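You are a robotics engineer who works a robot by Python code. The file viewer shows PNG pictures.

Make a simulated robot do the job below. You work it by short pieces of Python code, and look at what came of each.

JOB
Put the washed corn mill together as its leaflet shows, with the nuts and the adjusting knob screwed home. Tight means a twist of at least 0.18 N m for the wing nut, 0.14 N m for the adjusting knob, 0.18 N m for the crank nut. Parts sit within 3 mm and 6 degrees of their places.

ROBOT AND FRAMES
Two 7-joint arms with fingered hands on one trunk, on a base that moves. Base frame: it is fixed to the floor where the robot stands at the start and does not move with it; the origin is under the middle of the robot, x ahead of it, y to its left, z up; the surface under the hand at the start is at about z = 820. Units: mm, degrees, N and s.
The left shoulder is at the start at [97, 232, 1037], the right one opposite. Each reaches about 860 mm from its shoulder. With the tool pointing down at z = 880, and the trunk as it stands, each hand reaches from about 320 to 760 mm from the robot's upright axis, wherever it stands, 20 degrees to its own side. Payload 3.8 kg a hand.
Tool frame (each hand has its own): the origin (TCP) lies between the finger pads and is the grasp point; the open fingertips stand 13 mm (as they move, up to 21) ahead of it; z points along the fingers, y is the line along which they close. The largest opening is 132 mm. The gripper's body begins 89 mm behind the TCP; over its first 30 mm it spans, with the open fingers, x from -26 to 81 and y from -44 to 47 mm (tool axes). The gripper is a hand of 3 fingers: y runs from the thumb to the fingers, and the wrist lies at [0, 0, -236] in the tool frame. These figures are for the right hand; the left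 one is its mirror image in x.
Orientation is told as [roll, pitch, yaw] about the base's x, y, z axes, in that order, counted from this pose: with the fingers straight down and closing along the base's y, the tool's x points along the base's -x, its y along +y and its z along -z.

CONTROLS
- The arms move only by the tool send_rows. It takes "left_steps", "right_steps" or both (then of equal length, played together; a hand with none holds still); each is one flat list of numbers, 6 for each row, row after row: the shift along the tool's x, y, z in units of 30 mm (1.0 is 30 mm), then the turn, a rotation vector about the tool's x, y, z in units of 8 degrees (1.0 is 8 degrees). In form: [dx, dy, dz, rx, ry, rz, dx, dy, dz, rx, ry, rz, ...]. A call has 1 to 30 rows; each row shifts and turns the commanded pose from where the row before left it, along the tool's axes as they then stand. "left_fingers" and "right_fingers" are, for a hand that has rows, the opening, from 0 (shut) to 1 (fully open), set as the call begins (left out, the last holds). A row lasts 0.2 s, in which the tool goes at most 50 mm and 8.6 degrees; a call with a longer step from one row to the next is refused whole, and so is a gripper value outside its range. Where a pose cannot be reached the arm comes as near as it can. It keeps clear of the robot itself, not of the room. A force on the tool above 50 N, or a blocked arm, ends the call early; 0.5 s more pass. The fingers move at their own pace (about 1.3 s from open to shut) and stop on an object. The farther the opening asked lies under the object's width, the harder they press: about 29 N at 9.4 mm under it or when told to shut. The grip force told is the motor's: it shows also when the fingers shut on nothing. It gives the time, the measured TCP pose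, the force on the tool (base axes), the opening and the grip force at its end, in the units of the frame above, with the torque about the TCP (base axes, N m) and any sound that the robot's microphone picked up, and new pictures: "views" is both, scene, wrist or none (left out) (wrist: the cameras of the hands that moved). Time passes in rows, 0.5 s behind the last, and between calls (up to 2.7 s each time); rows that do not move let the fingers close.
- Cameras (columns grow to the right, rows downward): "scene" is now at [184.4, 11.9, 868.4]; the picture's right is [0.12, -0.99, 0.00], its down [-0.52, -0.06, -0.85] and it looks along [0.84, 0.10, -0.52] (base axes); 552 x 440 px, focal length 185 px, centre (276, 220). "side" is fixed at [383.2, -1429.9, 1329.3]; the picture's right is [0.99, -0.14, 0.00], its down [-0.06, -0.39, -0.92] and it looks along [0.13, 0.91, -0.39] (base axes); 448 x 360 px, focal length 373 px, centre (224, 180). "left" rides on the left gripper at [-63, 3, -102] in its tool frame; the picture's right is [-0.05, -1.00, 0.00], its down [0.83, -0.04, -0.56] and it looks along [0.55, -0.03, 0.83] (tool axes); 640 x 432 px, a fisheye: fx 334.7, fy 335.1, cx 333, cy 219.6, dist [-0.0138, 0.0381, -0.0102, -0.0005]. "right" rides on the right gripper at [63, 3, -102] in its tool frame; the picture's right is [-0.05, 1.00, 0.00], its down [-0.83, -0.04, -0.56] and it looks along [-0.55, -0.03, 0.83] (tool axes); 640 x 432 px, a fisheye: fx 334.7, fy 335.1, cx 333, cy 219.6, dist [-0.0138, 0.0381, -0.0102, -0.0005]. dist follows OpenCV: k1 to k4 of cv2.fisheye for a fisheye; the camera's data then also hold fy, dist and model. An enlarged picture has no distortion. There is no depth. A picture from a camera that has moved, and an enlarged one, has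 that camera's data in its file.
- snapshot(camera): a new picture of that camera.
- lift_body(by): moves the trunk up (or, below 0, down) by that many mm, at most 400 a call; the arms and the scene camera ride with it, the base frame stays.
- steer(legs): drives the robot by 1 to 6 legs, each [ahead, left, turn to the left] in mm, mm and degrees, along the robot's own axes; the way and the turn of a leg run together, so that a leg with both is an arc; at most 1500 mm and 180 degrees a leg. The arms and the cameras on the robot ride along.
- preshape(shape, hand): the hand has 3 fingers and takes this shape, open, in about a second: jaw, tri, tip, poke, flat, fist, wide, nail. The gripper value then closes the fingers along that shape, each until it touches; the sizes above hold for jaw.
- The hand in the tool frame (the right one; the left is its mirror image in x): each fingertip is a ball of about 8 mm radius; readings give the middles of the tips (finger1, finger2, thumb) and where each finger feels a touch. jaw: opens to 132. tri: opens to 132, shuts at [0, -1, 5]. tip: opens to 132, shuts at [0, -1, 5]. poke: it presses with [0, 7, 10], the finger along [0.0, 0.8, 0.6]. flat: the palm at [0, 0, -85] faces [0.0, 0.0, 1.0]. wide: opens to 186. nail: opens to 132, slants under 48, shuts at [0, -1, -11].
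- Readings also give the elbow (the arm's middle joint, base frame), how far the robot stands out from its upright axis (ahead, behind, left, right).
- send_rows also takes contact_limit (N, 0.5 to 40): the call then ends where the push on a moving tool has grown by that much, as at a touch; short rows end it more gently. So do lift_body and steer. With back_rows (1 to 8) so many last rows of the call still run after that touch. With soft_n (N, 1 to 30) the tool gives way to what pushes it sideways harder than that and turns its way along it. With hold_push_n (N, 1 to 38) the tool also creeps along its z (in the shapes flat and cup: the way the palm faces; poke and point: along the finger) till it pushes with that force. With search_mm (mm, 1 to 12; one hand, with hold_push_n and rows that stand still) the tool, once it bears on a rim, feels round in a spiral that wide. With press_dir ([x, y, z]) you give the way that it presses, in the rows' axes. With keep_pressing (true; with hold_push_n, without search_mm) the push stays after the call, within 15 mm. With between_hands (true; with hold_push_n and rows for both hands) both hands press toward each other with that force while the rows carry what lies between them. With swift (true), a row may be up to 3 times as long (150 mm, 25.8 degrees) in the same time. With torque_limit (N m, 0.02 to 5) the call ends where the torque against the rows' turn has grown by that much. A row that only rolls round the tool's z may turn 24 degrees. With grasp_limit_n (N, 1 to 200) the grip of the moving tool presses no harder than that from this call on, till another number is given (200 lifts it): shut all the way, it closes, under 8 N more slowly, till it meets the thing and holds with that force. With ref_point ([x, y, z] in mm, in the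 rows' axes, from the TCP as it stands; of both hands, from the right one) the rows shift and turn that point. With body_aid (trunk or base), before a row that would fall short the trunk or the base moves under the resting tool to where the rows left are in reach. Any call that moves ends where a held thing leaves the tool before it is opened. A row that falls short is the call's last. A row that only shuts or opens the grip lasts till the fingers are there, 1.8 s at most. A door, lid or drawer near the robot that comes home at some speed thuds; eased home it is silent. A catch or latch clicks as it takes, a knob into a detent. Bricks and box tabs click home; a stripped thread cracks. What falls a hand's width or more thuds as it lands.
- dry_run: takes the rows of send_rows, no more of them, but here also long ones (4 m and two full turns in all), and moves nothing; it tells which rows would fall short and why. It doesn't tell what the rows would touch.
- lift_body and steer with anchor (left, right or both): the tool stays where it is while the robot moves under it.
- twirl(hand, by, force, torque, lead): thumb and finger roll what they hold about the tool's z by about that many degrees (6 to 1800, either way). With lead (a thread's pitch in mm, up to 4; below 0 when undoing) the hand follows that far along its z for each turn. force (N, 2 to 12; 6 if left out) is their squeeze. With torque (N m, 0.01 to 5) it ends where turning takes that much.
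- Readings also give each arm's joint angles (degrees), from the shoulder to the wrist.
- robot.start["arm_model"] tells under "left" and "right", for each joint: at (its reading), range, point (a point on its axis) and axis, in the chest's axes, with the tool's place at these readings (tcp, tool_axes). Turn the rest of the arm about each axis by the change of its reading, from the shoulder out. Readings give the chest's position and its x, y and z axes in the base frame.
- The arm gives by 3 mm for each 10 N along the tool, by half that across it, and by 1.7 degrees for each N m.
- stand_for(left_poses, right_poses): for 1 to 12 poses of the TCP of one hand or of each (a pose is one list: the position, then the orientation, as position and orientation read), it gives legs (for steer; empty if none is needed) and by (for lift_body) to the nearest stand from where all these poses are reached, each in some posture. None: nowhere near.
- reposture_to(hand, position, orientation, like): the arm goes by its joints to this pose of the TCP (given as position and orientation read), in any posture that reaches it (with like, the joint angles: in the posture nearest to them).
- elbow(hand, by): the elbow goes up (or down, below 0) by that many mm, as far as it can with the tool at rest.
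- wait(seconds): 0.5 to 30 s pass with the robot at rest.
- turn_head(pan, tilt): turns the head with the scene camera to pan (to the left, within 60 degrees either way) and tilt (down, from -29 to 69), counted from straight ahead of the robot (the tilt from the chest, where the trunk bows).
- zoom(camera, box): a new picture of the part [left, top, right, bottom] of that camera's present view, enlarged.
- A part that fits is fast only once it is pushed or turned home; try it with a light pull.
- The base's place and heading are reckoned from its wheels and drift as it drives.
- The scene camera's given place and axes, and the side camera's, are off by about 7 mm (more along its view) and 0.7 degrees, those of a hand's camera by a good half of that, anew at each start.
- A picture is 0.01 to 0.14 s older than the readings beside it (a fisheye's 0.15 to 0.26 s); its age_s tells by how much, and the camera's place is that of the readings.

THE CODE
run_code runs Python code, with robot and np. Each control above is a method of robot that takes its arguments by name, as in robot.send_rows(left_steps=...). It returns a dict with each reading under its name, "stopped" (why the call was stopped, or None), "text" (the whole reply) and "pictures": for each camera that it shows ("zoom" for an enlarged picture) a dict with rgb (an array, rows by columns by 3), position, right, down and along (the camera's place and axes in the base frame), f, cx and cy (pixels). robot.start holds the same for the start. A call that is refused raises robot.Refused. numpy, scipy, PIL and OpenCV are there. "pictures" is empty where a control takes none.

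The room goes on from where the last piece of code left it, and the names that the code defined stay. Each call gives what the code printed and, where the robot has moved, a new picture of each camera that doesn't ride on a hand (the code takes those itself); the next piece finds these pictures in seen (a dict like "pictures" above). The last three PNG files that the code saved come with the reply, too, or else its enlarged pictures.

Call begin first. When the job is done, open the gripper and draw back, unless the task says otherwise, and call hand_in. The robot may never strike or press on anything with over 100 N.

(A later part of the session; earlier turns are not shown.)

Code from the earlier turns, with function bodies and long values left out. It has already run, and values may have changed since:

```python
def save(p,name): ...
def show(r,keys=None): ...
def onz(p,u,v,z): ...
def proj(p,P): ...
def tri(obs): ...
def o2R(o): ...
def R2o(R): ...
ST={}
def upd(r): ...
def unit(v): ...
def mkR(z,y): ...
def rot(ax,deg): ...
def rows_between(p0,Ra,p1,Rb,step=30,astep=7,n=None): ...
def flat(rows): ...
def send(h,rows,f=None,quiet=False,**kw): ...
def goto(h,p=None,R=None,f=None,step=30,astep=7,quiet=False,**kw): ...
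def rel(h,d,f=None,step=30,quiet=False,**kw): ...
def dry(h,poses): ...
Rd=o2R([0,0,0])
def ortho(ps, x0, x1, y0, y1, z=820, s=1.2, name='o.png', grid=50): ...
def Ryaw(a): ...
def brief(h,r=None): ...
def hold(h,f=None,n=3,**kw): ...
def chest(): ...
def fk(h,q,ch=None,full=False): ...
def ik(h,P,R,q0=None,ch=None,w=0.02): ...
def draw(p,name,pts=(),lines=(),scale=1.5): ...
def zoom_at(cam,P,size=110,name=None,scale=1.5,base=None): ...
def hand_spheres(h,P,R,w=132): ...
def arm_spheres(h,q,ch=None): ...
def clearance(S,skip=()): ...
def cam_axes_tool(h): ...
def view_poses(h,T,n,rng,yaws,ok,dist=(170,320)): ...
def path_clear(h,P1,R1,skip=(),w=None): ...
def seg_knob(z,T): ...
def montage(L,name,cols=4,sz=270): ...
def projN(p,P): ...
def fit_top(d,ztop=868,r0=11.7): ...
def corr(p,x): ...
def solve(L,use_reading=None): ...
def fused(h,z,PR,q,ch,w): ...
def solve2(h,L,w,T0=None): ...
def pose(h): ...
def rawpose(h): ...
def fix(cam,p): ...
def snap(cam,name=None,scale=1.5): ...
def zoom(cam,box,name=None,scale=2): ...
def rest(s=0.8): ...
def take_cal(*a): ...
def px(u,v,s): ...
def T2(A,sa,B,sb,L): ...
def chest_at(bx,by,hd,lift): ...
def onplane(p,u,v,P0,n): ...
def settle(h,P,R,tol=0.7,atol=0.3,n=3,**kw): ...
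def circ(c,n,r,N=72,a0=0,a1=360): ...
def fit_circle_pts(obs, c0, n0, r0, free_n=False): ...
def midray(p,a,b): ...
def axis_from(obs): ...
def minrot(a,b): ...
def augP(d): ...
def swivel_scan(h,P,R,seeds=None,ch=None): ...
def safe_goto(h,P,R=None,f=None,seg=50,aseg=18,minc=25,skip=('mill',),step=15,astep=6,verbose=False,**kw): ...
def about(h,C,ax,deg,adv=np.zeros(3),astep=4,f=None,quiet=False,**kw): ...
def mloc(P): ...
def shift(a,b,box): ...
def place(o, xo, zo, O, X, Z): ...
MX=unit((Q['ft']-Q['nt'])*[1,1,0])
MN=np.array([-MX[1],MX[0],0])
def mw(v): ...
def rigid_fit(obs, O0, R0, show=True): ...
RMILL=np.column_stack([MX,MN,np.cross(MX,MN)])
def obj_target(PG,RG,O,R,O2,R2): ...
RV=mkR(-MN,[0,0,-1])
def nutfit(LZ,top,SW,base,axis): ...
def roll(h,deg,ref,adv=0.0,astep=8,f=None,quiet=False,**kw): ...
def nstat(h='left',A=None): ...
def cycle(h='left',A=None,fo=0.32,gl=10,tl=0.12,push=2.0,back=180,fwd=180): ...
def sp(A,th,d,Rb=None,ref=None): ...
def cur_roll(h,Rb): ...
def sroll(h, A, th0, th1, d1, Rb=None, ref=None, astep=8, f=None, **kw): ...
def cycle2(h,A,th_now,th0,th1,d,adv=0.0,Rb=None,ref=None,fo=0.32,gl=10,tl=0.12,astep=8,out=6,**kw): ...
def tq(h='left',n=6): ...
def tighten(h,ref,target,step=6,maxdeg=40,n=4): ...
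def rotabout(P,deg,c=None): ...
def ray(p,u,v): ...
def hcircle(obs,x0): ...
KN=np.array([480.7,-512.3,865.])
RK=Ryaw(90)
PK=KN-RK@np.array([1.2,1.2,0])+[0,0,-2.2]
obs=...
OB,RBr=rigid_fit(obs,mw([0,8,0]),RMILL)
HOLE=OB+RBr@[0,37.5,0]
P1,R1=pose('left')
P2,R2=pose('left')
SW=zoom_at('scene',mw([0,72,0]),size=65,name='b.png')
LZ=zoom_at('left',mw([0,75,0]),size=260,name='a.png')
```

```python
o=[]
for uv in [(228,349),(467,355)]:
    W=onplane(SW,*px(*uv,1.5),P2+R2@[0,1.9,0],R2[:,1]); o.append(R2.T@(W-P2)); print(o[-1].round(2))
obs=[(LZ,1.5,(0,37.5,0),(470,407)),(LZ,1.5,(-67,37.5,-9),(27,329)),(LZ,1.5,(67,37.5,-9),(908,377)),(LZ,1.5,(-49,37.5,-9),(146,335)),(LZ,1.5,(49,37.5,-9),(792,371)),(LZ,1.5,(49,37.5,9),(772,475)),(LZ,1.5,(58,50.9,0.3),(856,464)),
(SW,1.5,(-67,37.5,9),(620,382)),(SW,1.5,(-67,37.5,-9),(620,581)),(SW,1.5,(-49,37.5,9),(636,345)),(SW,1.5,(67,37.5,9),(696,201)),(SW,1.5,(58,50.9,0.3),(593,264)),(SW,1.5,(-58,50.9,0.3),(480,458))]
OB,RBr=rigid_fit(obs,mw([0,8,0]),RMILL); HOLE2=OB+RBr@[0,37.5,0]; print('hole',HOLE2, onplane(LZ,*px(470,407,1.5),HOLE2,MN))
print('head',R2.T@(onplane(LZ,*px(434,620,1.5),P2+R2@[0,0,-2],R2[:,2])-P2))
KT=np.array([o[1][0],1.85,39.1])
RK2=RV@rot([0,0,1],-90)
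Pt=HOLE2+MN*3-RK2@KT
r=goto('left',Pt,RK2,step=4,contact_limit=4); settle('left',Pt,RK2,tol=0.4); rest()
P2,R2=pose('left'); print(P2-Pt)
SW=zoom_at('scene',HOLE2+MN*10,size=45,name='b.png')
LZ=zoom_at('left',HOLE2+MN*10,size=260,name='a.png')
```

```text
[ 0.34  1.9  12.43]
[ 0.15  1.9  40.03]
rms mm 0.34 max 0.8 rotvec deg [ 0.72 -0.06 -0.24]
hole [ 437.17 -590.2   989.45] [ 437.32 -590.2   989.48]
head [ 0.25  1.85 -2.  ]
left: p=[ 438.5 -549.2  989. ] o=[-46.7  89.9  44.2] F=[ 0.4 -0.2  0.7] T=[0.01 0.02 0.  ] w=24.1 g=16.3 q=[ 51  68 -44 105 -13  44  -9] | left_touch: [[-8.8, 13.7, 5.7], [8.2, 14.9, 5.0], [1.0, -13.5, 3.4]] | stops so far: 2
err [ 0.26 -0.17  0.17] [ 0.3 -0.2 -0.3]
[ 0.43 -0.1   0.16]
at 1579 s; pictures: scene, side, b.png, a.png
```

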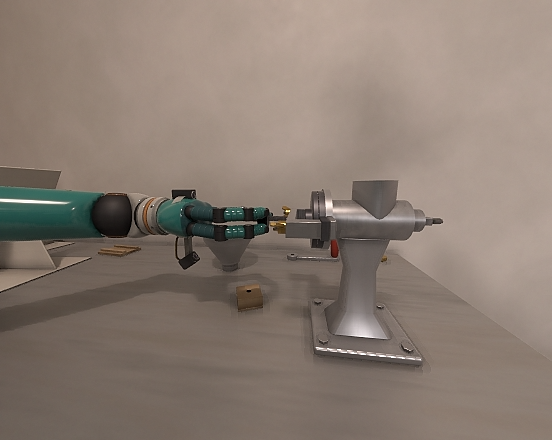

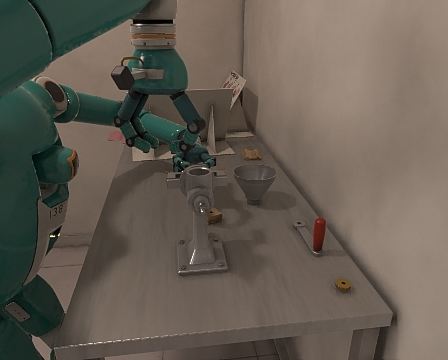

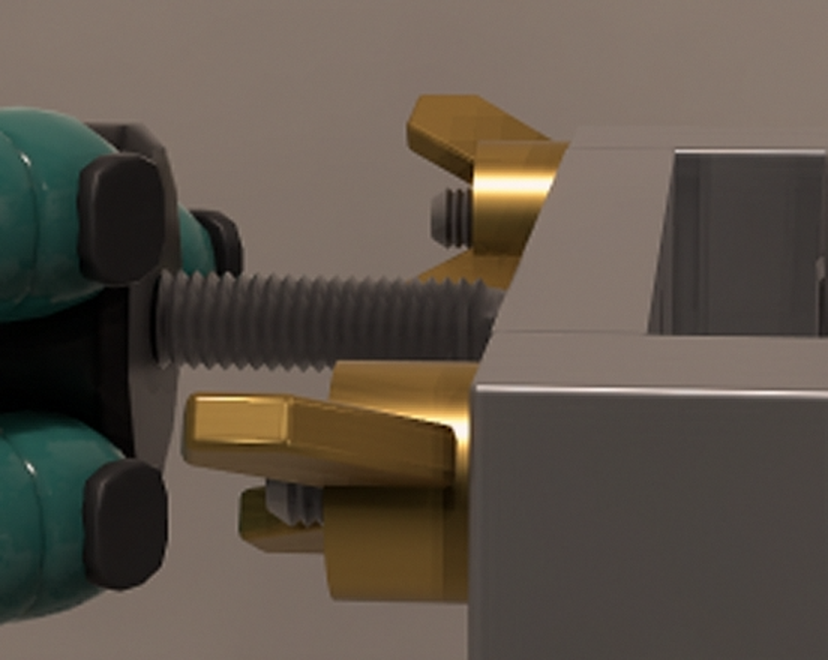

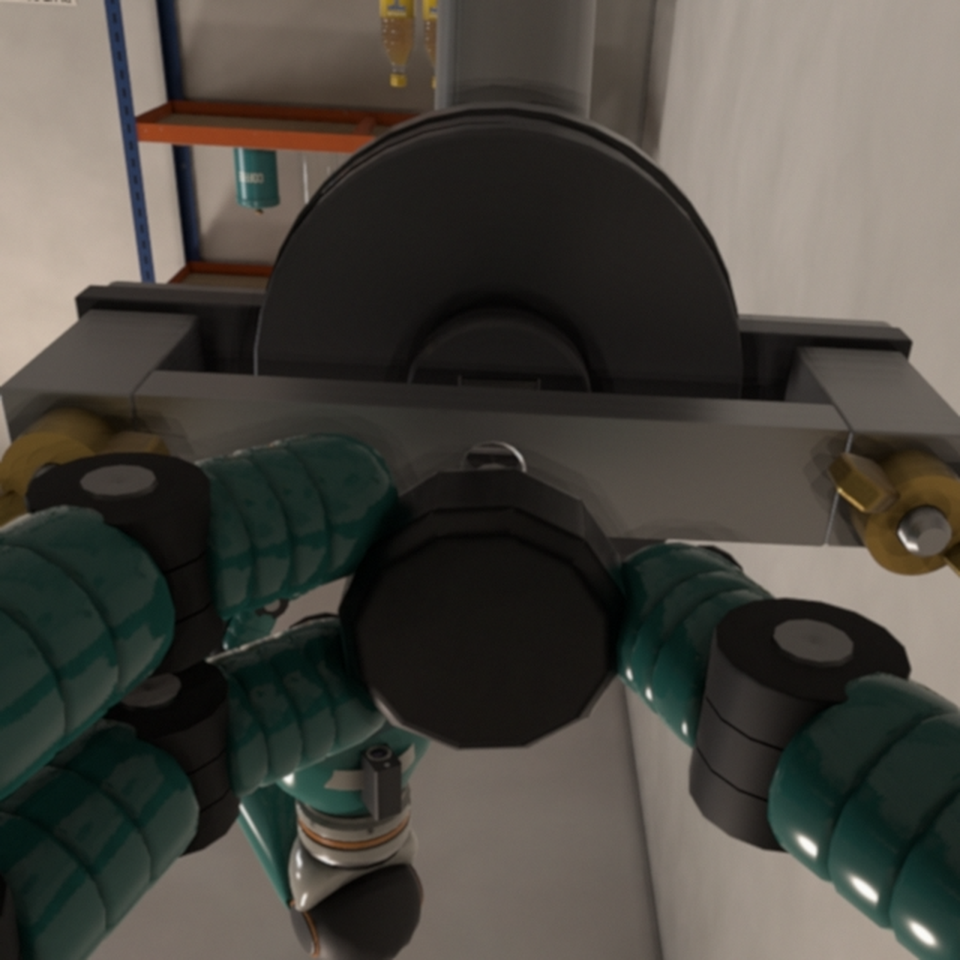

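```python
obs=[(LZ,1.5,(-49,37.5,-9),(133,393)),(LZ,1.5,(49,37.5,-9),(851,432)),(LZ,1.5,(49,37.5,9),(827,545)),(LZ,1.5,(58,50.9,0.3),(922,536)),
(SW,1.5,(-67,37.5,9),(472,387)),(SW,1.5,(-49,37.5,9),(493,331)),(SW,1.5,(67,37.5,9),(578,127)),(SW,1.5,(49,37.5,9),(569,147)),(SW,1.5,(58,50.9,0.3),(434,218)),(SW,1.5,(-58,50.9,0.3),(272,490))]
OB,RBr=rigid_fit(obs,mw([0,8,0]),RMILL); H3=OB+RBr@[0,37.5,0]; print('hole',H3,'tip-hole',RMILL.T@(P2+R2@KT-H3))
W=onplane(SW,*px(460,327,1.5),P2+R2@KT,R2[:,1]); print('stem z',W)
d=RMILL.T@(P2+R2@KT-H3)
if abs(d[0])>0.4: rel('left',-MX*d[0]); rest()
P0=pose('left')[0]
r=rel('left',-MN*14,step=1,contact_limit=3); rest(); print(ST['left_mean force'],RMILL.T@(pose('left')[0]-P0))
SW=zoom_at('scene',HOLE2+MN*5,size=45,name='b.png')
```

```text
rms mm 0.29 max 0.64 rotvec deg [ 0.72  0.02 -0.19]
hole [ 437.45 -590.11  989.06] tip-hole [-0.01  2.82  0.31]
stem z [ 437.34 -584.03  989.73]
left: p=[ 438.7 -559.3  989.4] o=[-37.6  89.6  53.1] F=[ 0.2 -0.5 -1.3] T=[-0.02  0.01 -0.02] w=21.1 g=16.2 q=[ 52  67 -45 106 -14  42  -9] | left_touch: [[-9.9, 14.5, 4.0], [9.6, 14.5, 3.7], [-0.5, -14.0, 2.8]] | stops so far: 2
[-0.27, -0.31, -0.34] [ -0.31 -11.85  -0.04]
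at 1583 s; pictures: scene, side, b.png
```

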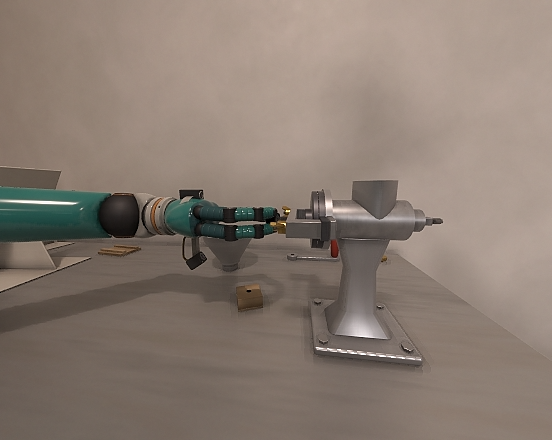

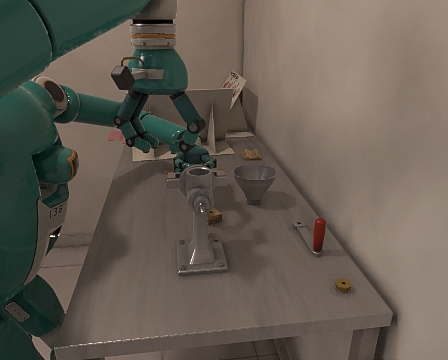

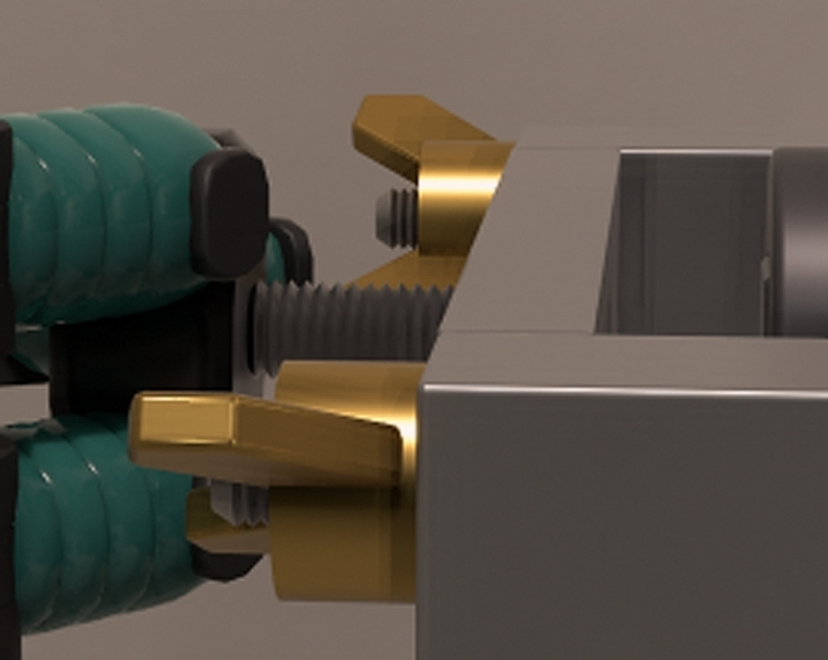

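```python
r=rel('left',-MN*9,step=1,contact_limit=3); rest(); print(ST['left_mean force'],RMILL.T@(pose('left')[0]-P0))
for i in range(2):
    r=hold('left',n=8,hold_push_n=3,quiet=True); rest()
    print(r['left_mean force'],RMILL.T@(pose('left')[0]-P0), r.get('heard'), r['left_gripper_width'], r.get('left_touch'))
SW=zoom_at('scene',HOLE2+MN*0,size=50,name='b.png')
LZ=zoom_at('left',HOLE2+MN*5,size=280,name='a.png')
```

```text
left: p=[ 439.  -566.2  989.7] o=[-41.2  89.6  49.4] F=[ 0.5 -0.1 -0.3] T=[ 0.01 -0.02 -0.06] w=20.3 g=15.9 q=[ 53  66 -45 106 -15  42  -8] | left_touch: [[-9.3, 13.8, 3.9], [9.9, 15.0, 3.2], [-0.1, -14.4, 3.0]] | stops so far: 2 | stopped in row 7 (left hand): the force on the tool changed by as much as was asked; the commanded pose now lies on the row's line, as far along as the tool got
[1.62, 0.13, -0.02] [  0.09 -17.89   0.08]
[1.6, 2.89, 0.42] [ -0.42 -17.7   -0.1 ] None 20.4 [[-9.9, 12.9, 4.0], [10.4, 12.4, 4.0], [0.7, -14.5, 3.0]]
[1.08, 2.91, 0.66] [ -0.61 -18.15  -0.22] None 19.9 [[-9.9, 12.9, 3.6], [9.8, 12.8, 3.5], [0.2, -13.5, 3.3]]
at 1591 s; pictures: scene, side, b.png, a.png
```

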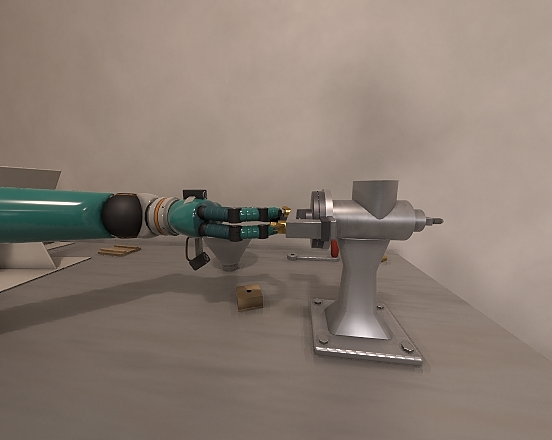

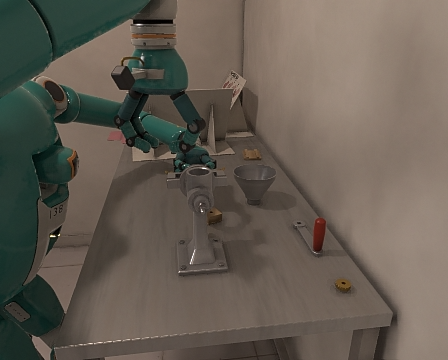

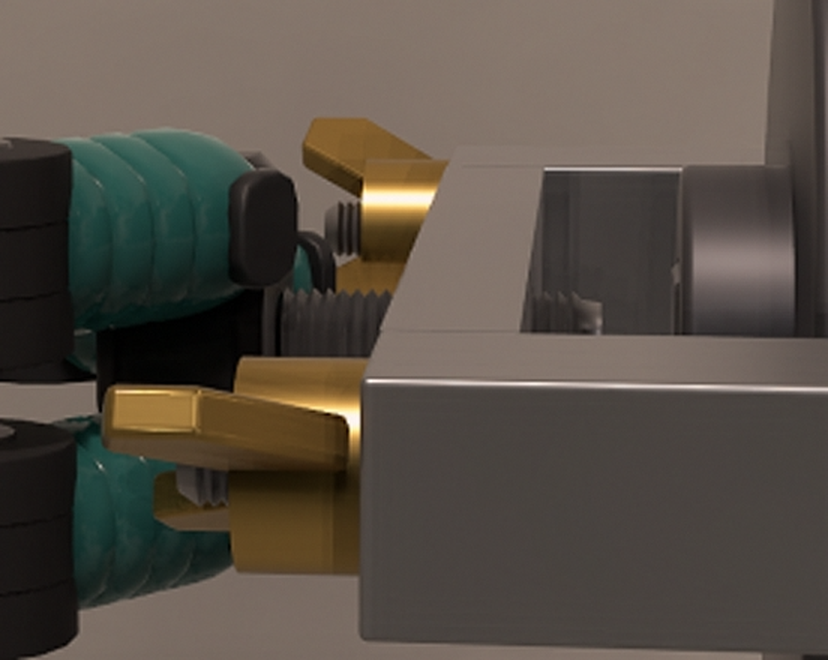

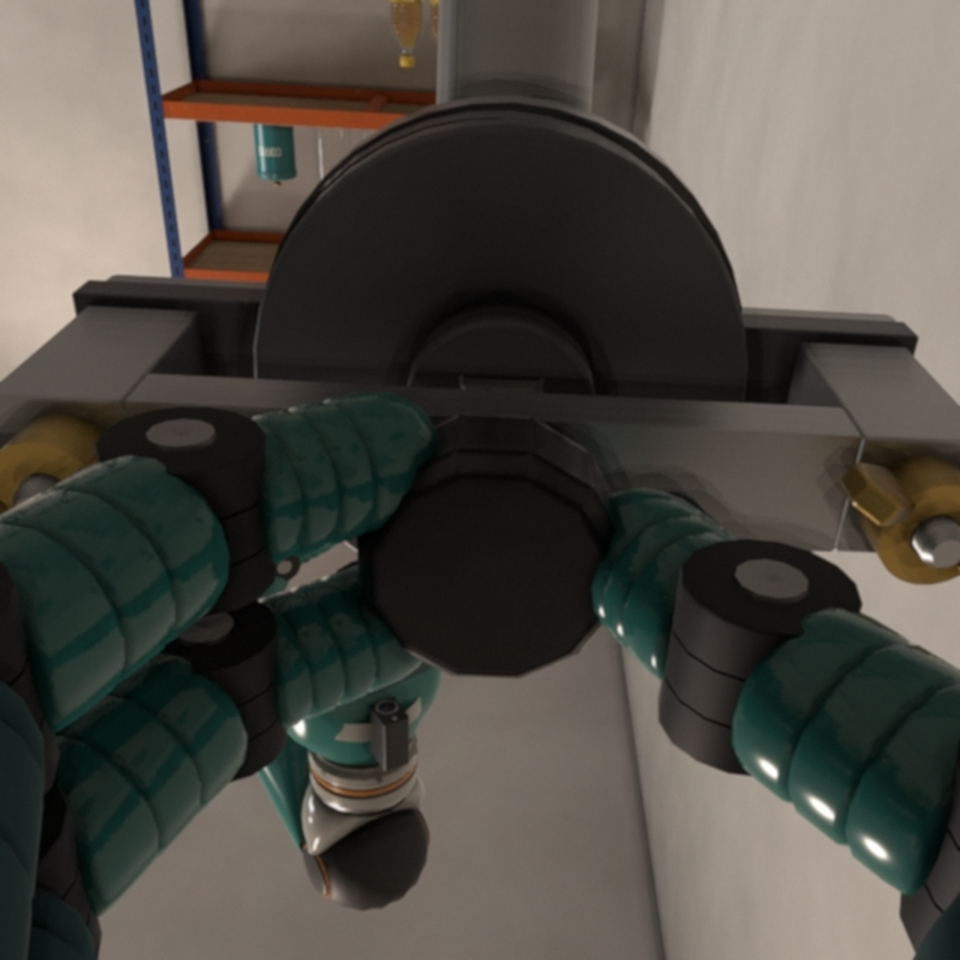

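```python
AK=np.array([437.6,-590.1,989.3]); REFK=[0.3,1.7,0]
nstat(A=AK)
r=roll('left',170,REFK,hold_push_n=2.5,torque_limit=0.12); rest(); nstat(A=AK)
def cyc3(h,A,th_now,th0,th1,d,adv,ref,fo=0.28,gl=12,tl=0.1,astep=8,out=8,Rb=None,**kw):
    Rb=RV if Rb is None else Rb
    hold(h,f=fo,n=4,quiet=True)
    if out: rel(h,-Rb[:,2]*out,step=3,quiet=True)
    rest(0.5)
    r=sroll(h,A,th_now,th0,d+out,Rb,ref,contact_limit=6)
    if r['stopped']: print('back stopped',r['stopped']); return r,None
    rest(0.5); P,R=sp(A,th0,d,Rb,ref)
    r=goto(h,P,R,step=2,contact_limit=5,quiet=True)
    if r['stopped']: print('approach stopped',r.get(h+'_touch'))
    rest(0.5); settle(h,P,R,tol=0.6,atol=0.8,n=2)
    r=hold(h,f=0.0,n=5,grasp_limit_n=gl,quiet=True); rest(0.5); print(' grip w',r[h+'_gripper_width'],r.get(h+'_touch'))
    r=sroll(h,A,th0,th1,d-adv,Rb,ref,astep=astep,torque_limit=tl,**kw); st=r['stopped']; rest(0.5)
    P,R=pose(h); c=cur_roll(h,Rb); c=th1+((c-th1+330)%360-330)
    print('  roll %.1f'%c,'d %.1f'%((A-P)@Rb[:,2]),'F',(R.T@np.array(ST[h+'_mean force'])).round(1),'Tz %.3f'%(R[:,2]@np.array(ST[h+'_ft_torque'])),'elbow',np.round(ST[h+'_elbow']), st or '')
    return r,c
r,c=cyc3('left',AK,80,-150,80,23.3,0.0,REFK,hold_push_n=2)
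SW=zoom_at('scene',HOLE2+MN*0,size=50,name='b.png')
```

```text
roll -89.8 tcp-axis (X,n,z) [ 1.24 23.76 -0.06] F tool [ 0.3  -1.65 -2.5 ] Tz -0.000
left: p=[ 435.7 -567.3  989.5] o=[-87.8 -80.5  -1.1] F=[-0.3  1.9  0.3] T=[ 0.04  0.03 -0.01] w=21.2 g=16.3 q=[  36   40  -10  106  -59   60 -145] | left_touch: [[-9.9, 13.5, 3.6], [10.0, 13.7, 3.8], [-0.1, -13.7, 3.6]] | stops so far: 2
roll 80.4 tcp-axis (X,n,z) [-1.65 23.13  0.12] F tool [ 0.44 -0.61 -2.7 ] Tz 0.020
err [0.63 0.38 0.66] [ 0.38 -0.3  -0.14]
 grip w 24.9 [[-8.6, 14.3, 4.9], [8.2, 15.0, 4.9], [1.0, -14.8, 3.4]]
  roll 79.9 d 21.5 F [ 0.3  2.7 -1.5] Tz -0.050 elbow [ 172. -212.  890.]
at 1618 s; pictures: scene, side, b.png
```

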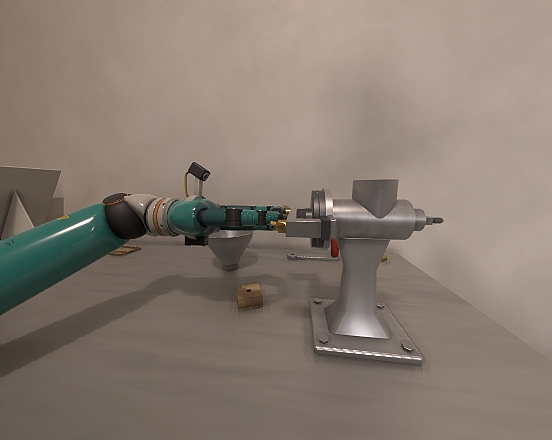

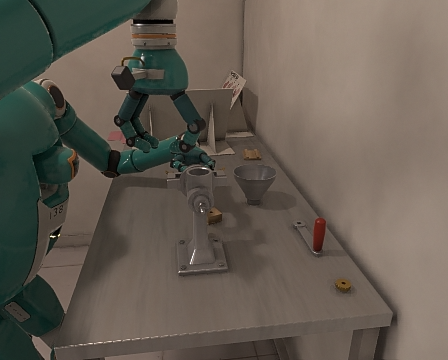

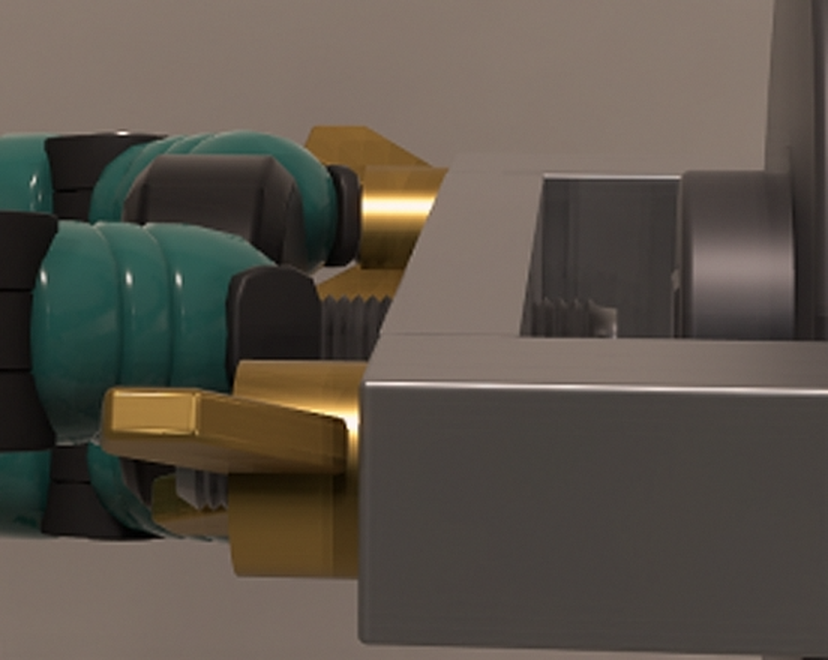

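```python
hold('left',f=0.28,n=4,quiet=True); rel('left',MN*8,step=3,quiet=True); rest(0.5)
r=sroll('left',AK,80,20,30,RV,REFK); rest(0.5)
r=robot.elbow(hand='left',by=70); upd(r); print(r['left_elbow'],r['left_joint angles'])
c=20; d=22.3
for i in range(3):
    r,c=cyc3('left',AK,c,-185,45,d,0.8,REFK,out=0.01 if False else 8) if i else cyc3('left',AK,c,-185,45,d,0.8,REFK,out=8)
    d-=0.8
    if r['stopped'] or c is None: break
SW=zoom_at('scene',HOLE2+MN*0,size=50,name='b.png')
```

```text
[203.1, -129.7, 997.4] [45.5, 62.3, -33.9, 106.7, -26.7, 44.0, -107.9]
err [-0.01 -0.2  -0.65] [0.19 0.06 0.05]
 grip w 25.7 [[-6.7, 14.9, 4.6], [8.8, 15.9, 5.8], [0.9, -14.8, 4.3]]
  roll 45.6 d 22.3 F [-1.5 -2.3  2.7] Tz -0.060 elbow [ 200. -149.  970.] 
err [ 0.27 -1.56  0.85] [-0.36 -0.34 -0.04]
 grip w 24.1 [[-7.9, 14.5, 4.4], [9.2, 13.1, 5.4], [-0.5, -14.7, 4.3]]
  roll 45.0 d 20.0 F [-0.5  0.1  3. ] Tz -0.030 elbow [ 195. -147.  966.] 
err [ 0.28 -1.22  0.83] [-0.06 -0.07  0.09]
 grip w 23.4 [[-9.0, 12.6, 4.5], [8.1, 14.4, 5.4], [0.5, -15.4, 4.4]]
  roll 44.9 d 19.8 F [1.5 0.4 3.4] Tz -0.060 elbow [ 198. -147.  966.]
at 1689 s; pictures: scene, side, b.png
```

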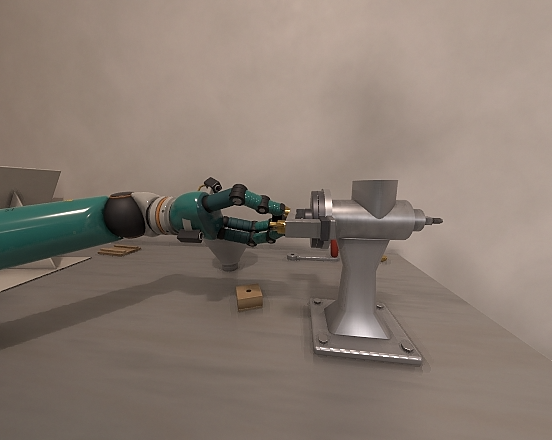

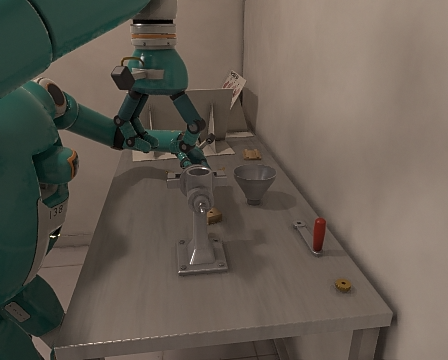

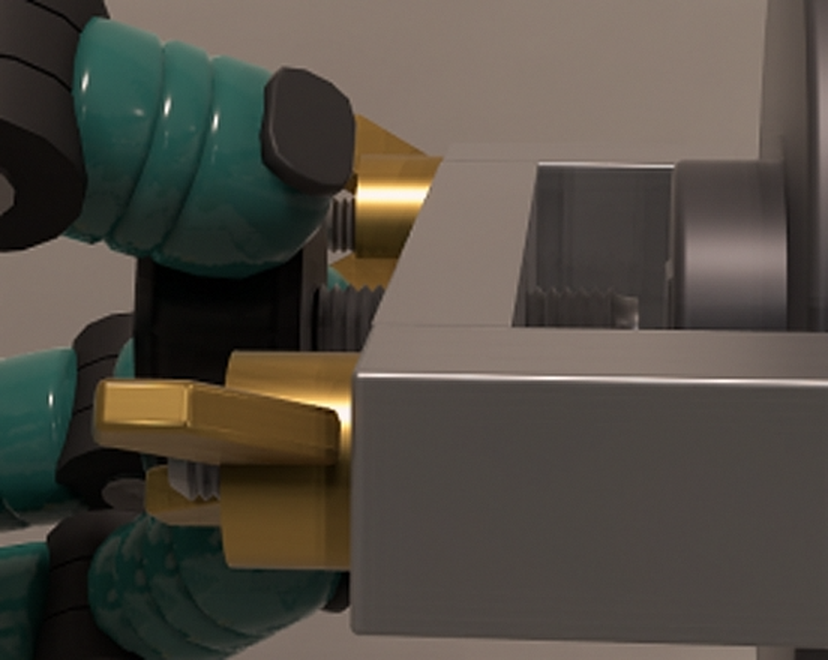

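```python
d=20.2
for i in range(3):
    r,c=cyc3('left',AK,c,-185,45,d,0.7,REFK,gl=16)
    d-=0.65
    if r['stopped'] or c is None: break
SW=zoom_at('scene',HOLE2+MN*0,size=50,name='b.png')
```

```text
err [-0.73  0.21  0.9 ] [0.27 0.31 0.02]
 grip w 23.2 [[-6.9, 15.3, 5.8], [10.0, 15.9, 4.7], [1.5, -14.0, 4.3]]
  roll 45.5 d 19.7 F [-5.4 -2.   2.2] Tz -0.010 elbow [ 196. -154.  962.] 
err [-0.38 -0.41  0.26] [-0.13 -0.25  0.2 ]
 grip w 22.5 [[-8.7, 13.3, 4.7], [8.9, 15.2, 5.0], [0.4, -13.0, 3.8]]
  roll -73.6 d 18.0 F [-0.3 -0.8  0.7] Tz 0.159 elbow [ 227. -129. 1048.] stopped in row 16 (left hand): the torque grew by the amount asked; the commanded pose is now the measured one
at 1731 s; pictures: scene, side, b.png
```

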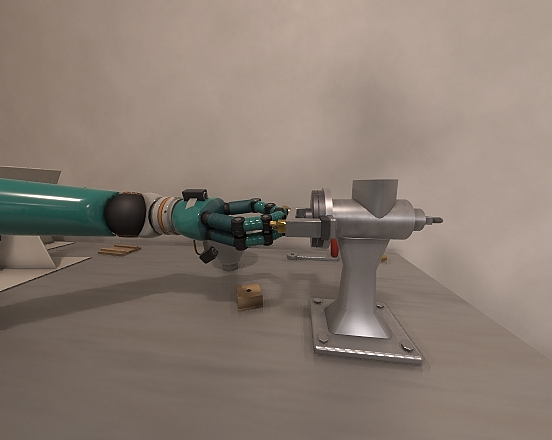

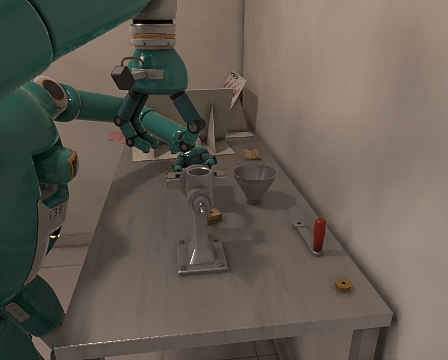

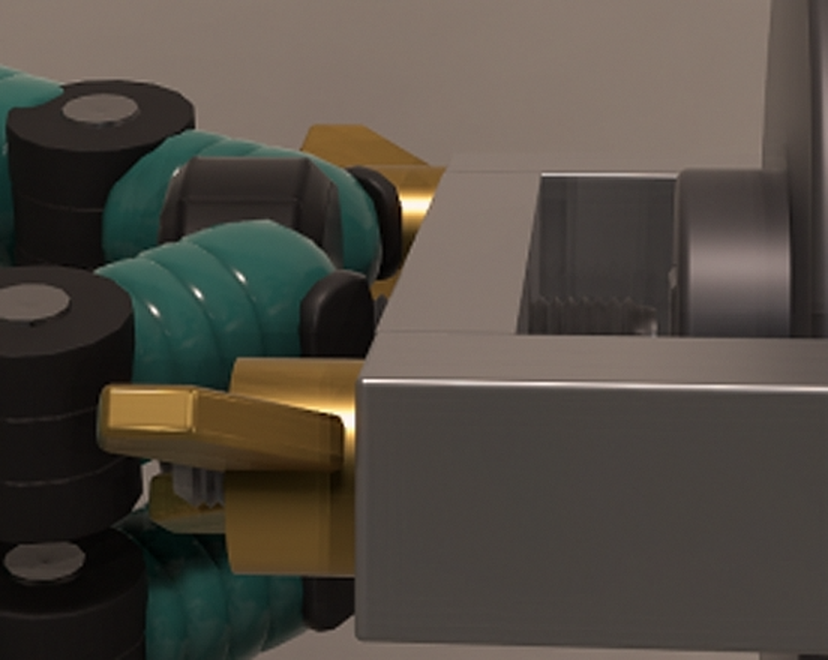

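```python
print(ST.get('left_touch'),tq())
LZ=zoom_at('left',HOLE2+MN*5,size=400,name='a.png')
S=zoom_at('side',HOLE2+MN*15,size=90,name='c.png',scale=2)
```

```text
[[-8.6, 13.9, 4.9], [9.0, 14.8, 4.7], [0.7, -13.6, 3.7]] (np.float64(0.175), np.float64(0.013))
at 1734 s; pictures: scene, side, a.png, c.png
```

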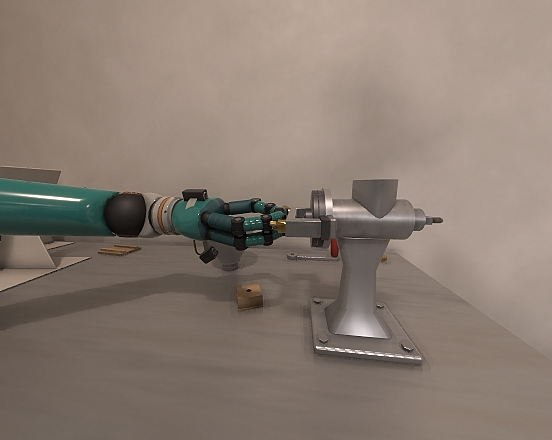

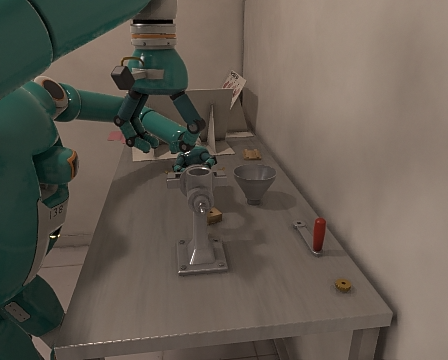

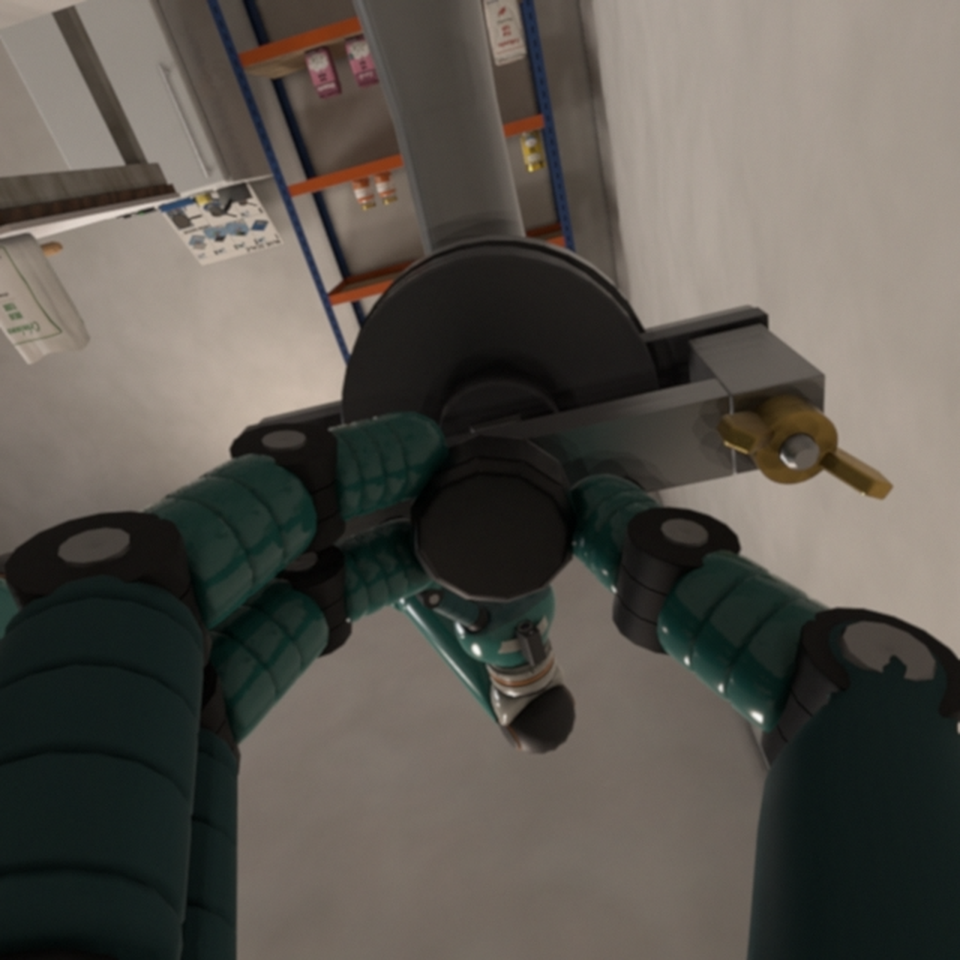

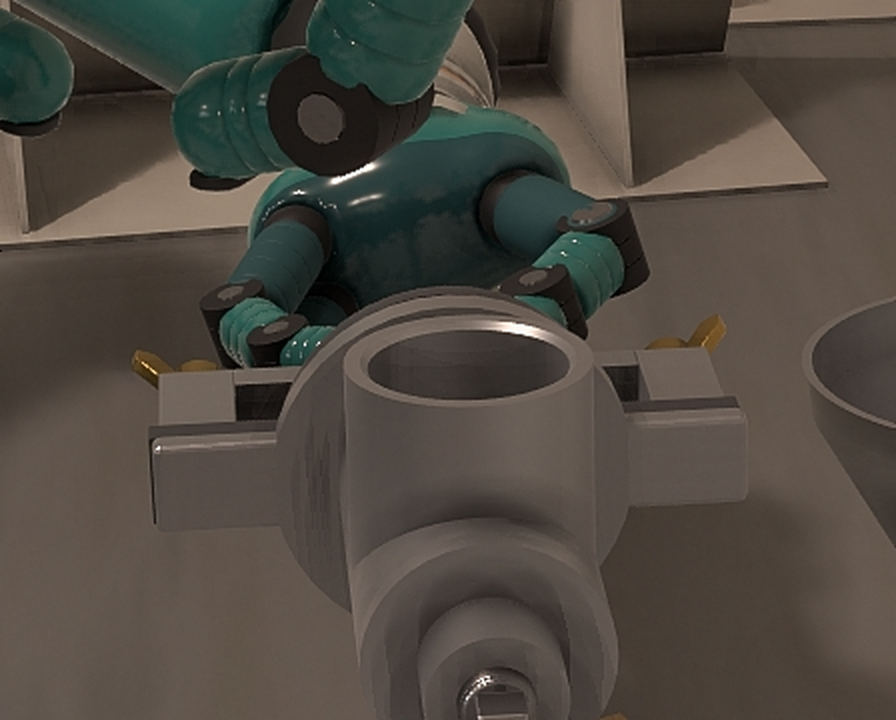

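```python
for i in range(6):
    r=roll('left',3,REFK,astep=1.5,quiet=True)
    t=tq('left',4); print('roll %.1f'%cur_roll('left',RV),t,np.round(ST['left_mean force'],1),ST['left_gripper_width'])
    if t[0]<-0.2: break
LZ=zoom_at('left',HOLE2+MN*5,size=250,name='a.png')
SW=zoom_at('scene',HOLE2-MN*15,size=25,name='b.png')
```

```text
roll -71.0 (np.float64(-0.015), np.float64(0.005)) [ 0.4 -2.5  0.4] 22.4
roll -68.1 (np.float64(-0.17), np.float64(0.013)) [ 0.9 -2.6  0.5] 22.9
roll -65.2 (np.float64(-0.238), np.float64(0.033)) [ 0.9 -2.8  0. ] 23.1
at 1742 s; pictures: scene, side, a.png, b.png
```

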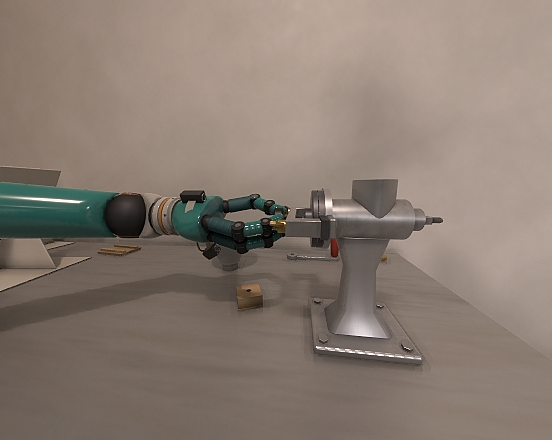

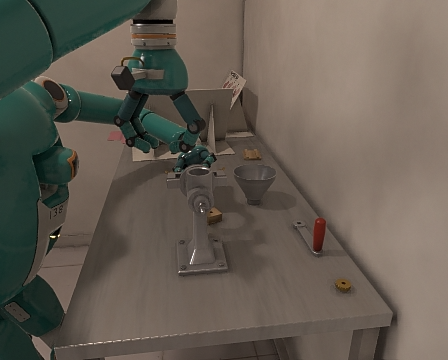

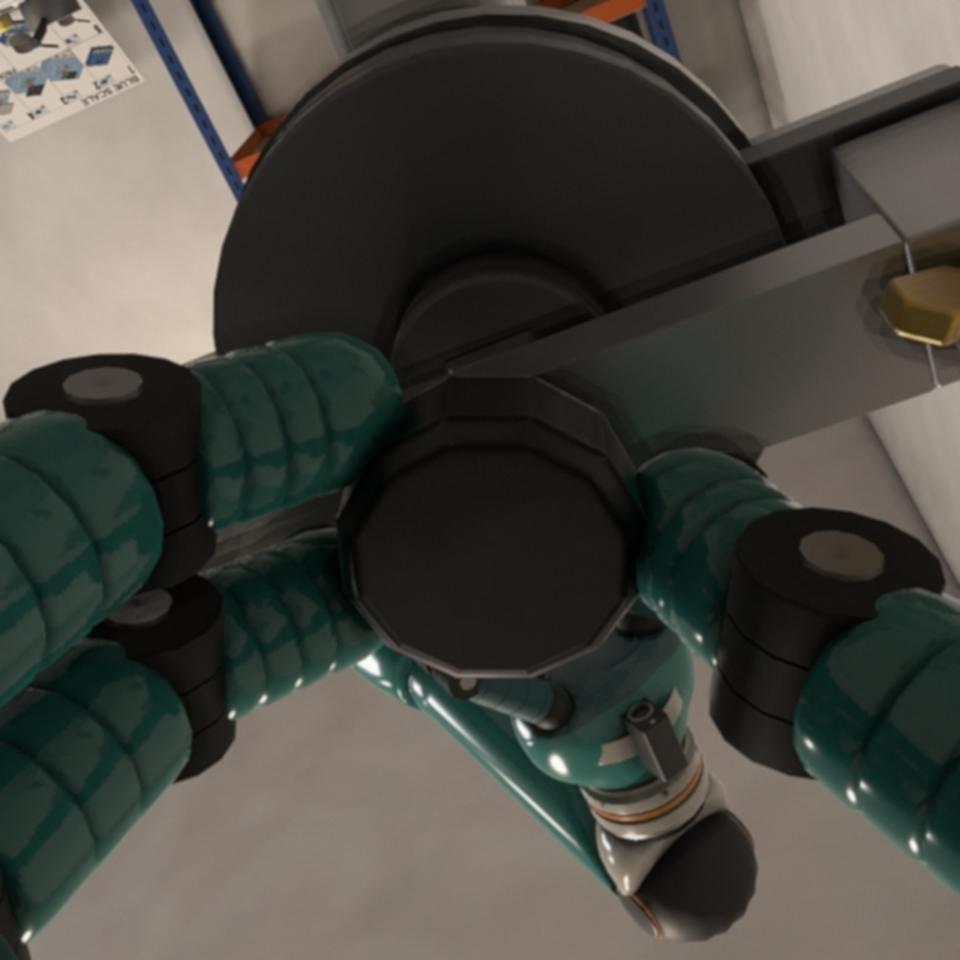

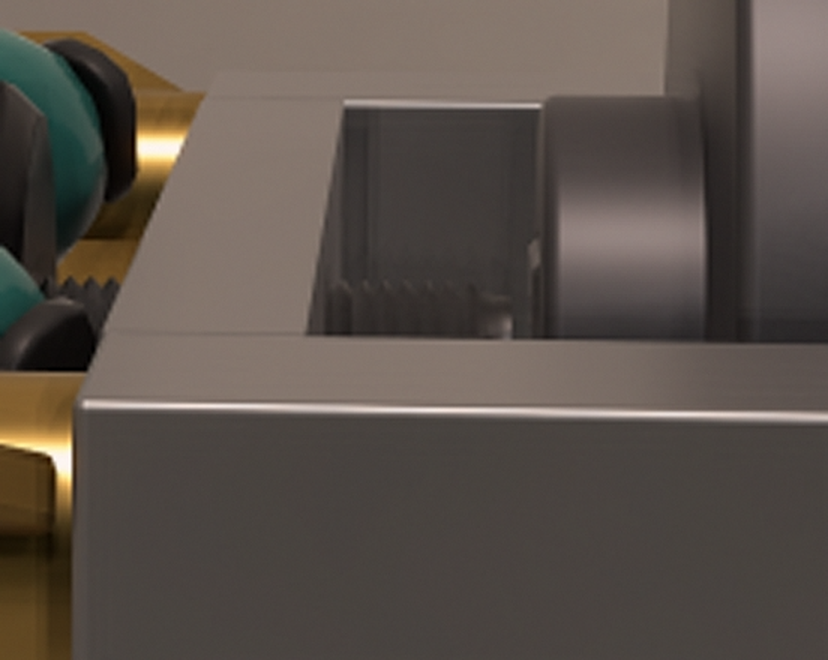

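```python
print(tq('left',6))
hold('left',f=0.28,n=5,quiet=True); rel('left',MN*15,step=3,quiet=True); rel('left',MN*45,step=15); rest()
r=sroll('left',AK,-65,0,85,RV,REFK); rest()
SW=zoom_at('scene',mw([0,38,0]),size=75,name='b.png')
LZ=zoom_at('left',mw([0,44,0]),size=330,name='a.png')
```

```text
(np.float64(-0.225), np.float64(0.02))
left: p=[ 438.3 -510.8  989.1] o=[-89.8  64.8   1.2] F=[-0.3 -0.2 -0.5] T=[-0.03 -0.01 -0.03] w=36.4 g=0.1 q=[ 50  74 -46 104  -6  49 -40] | stops so far: 2
at 1753 s; pictures: scene, side, b.png, a.png
```

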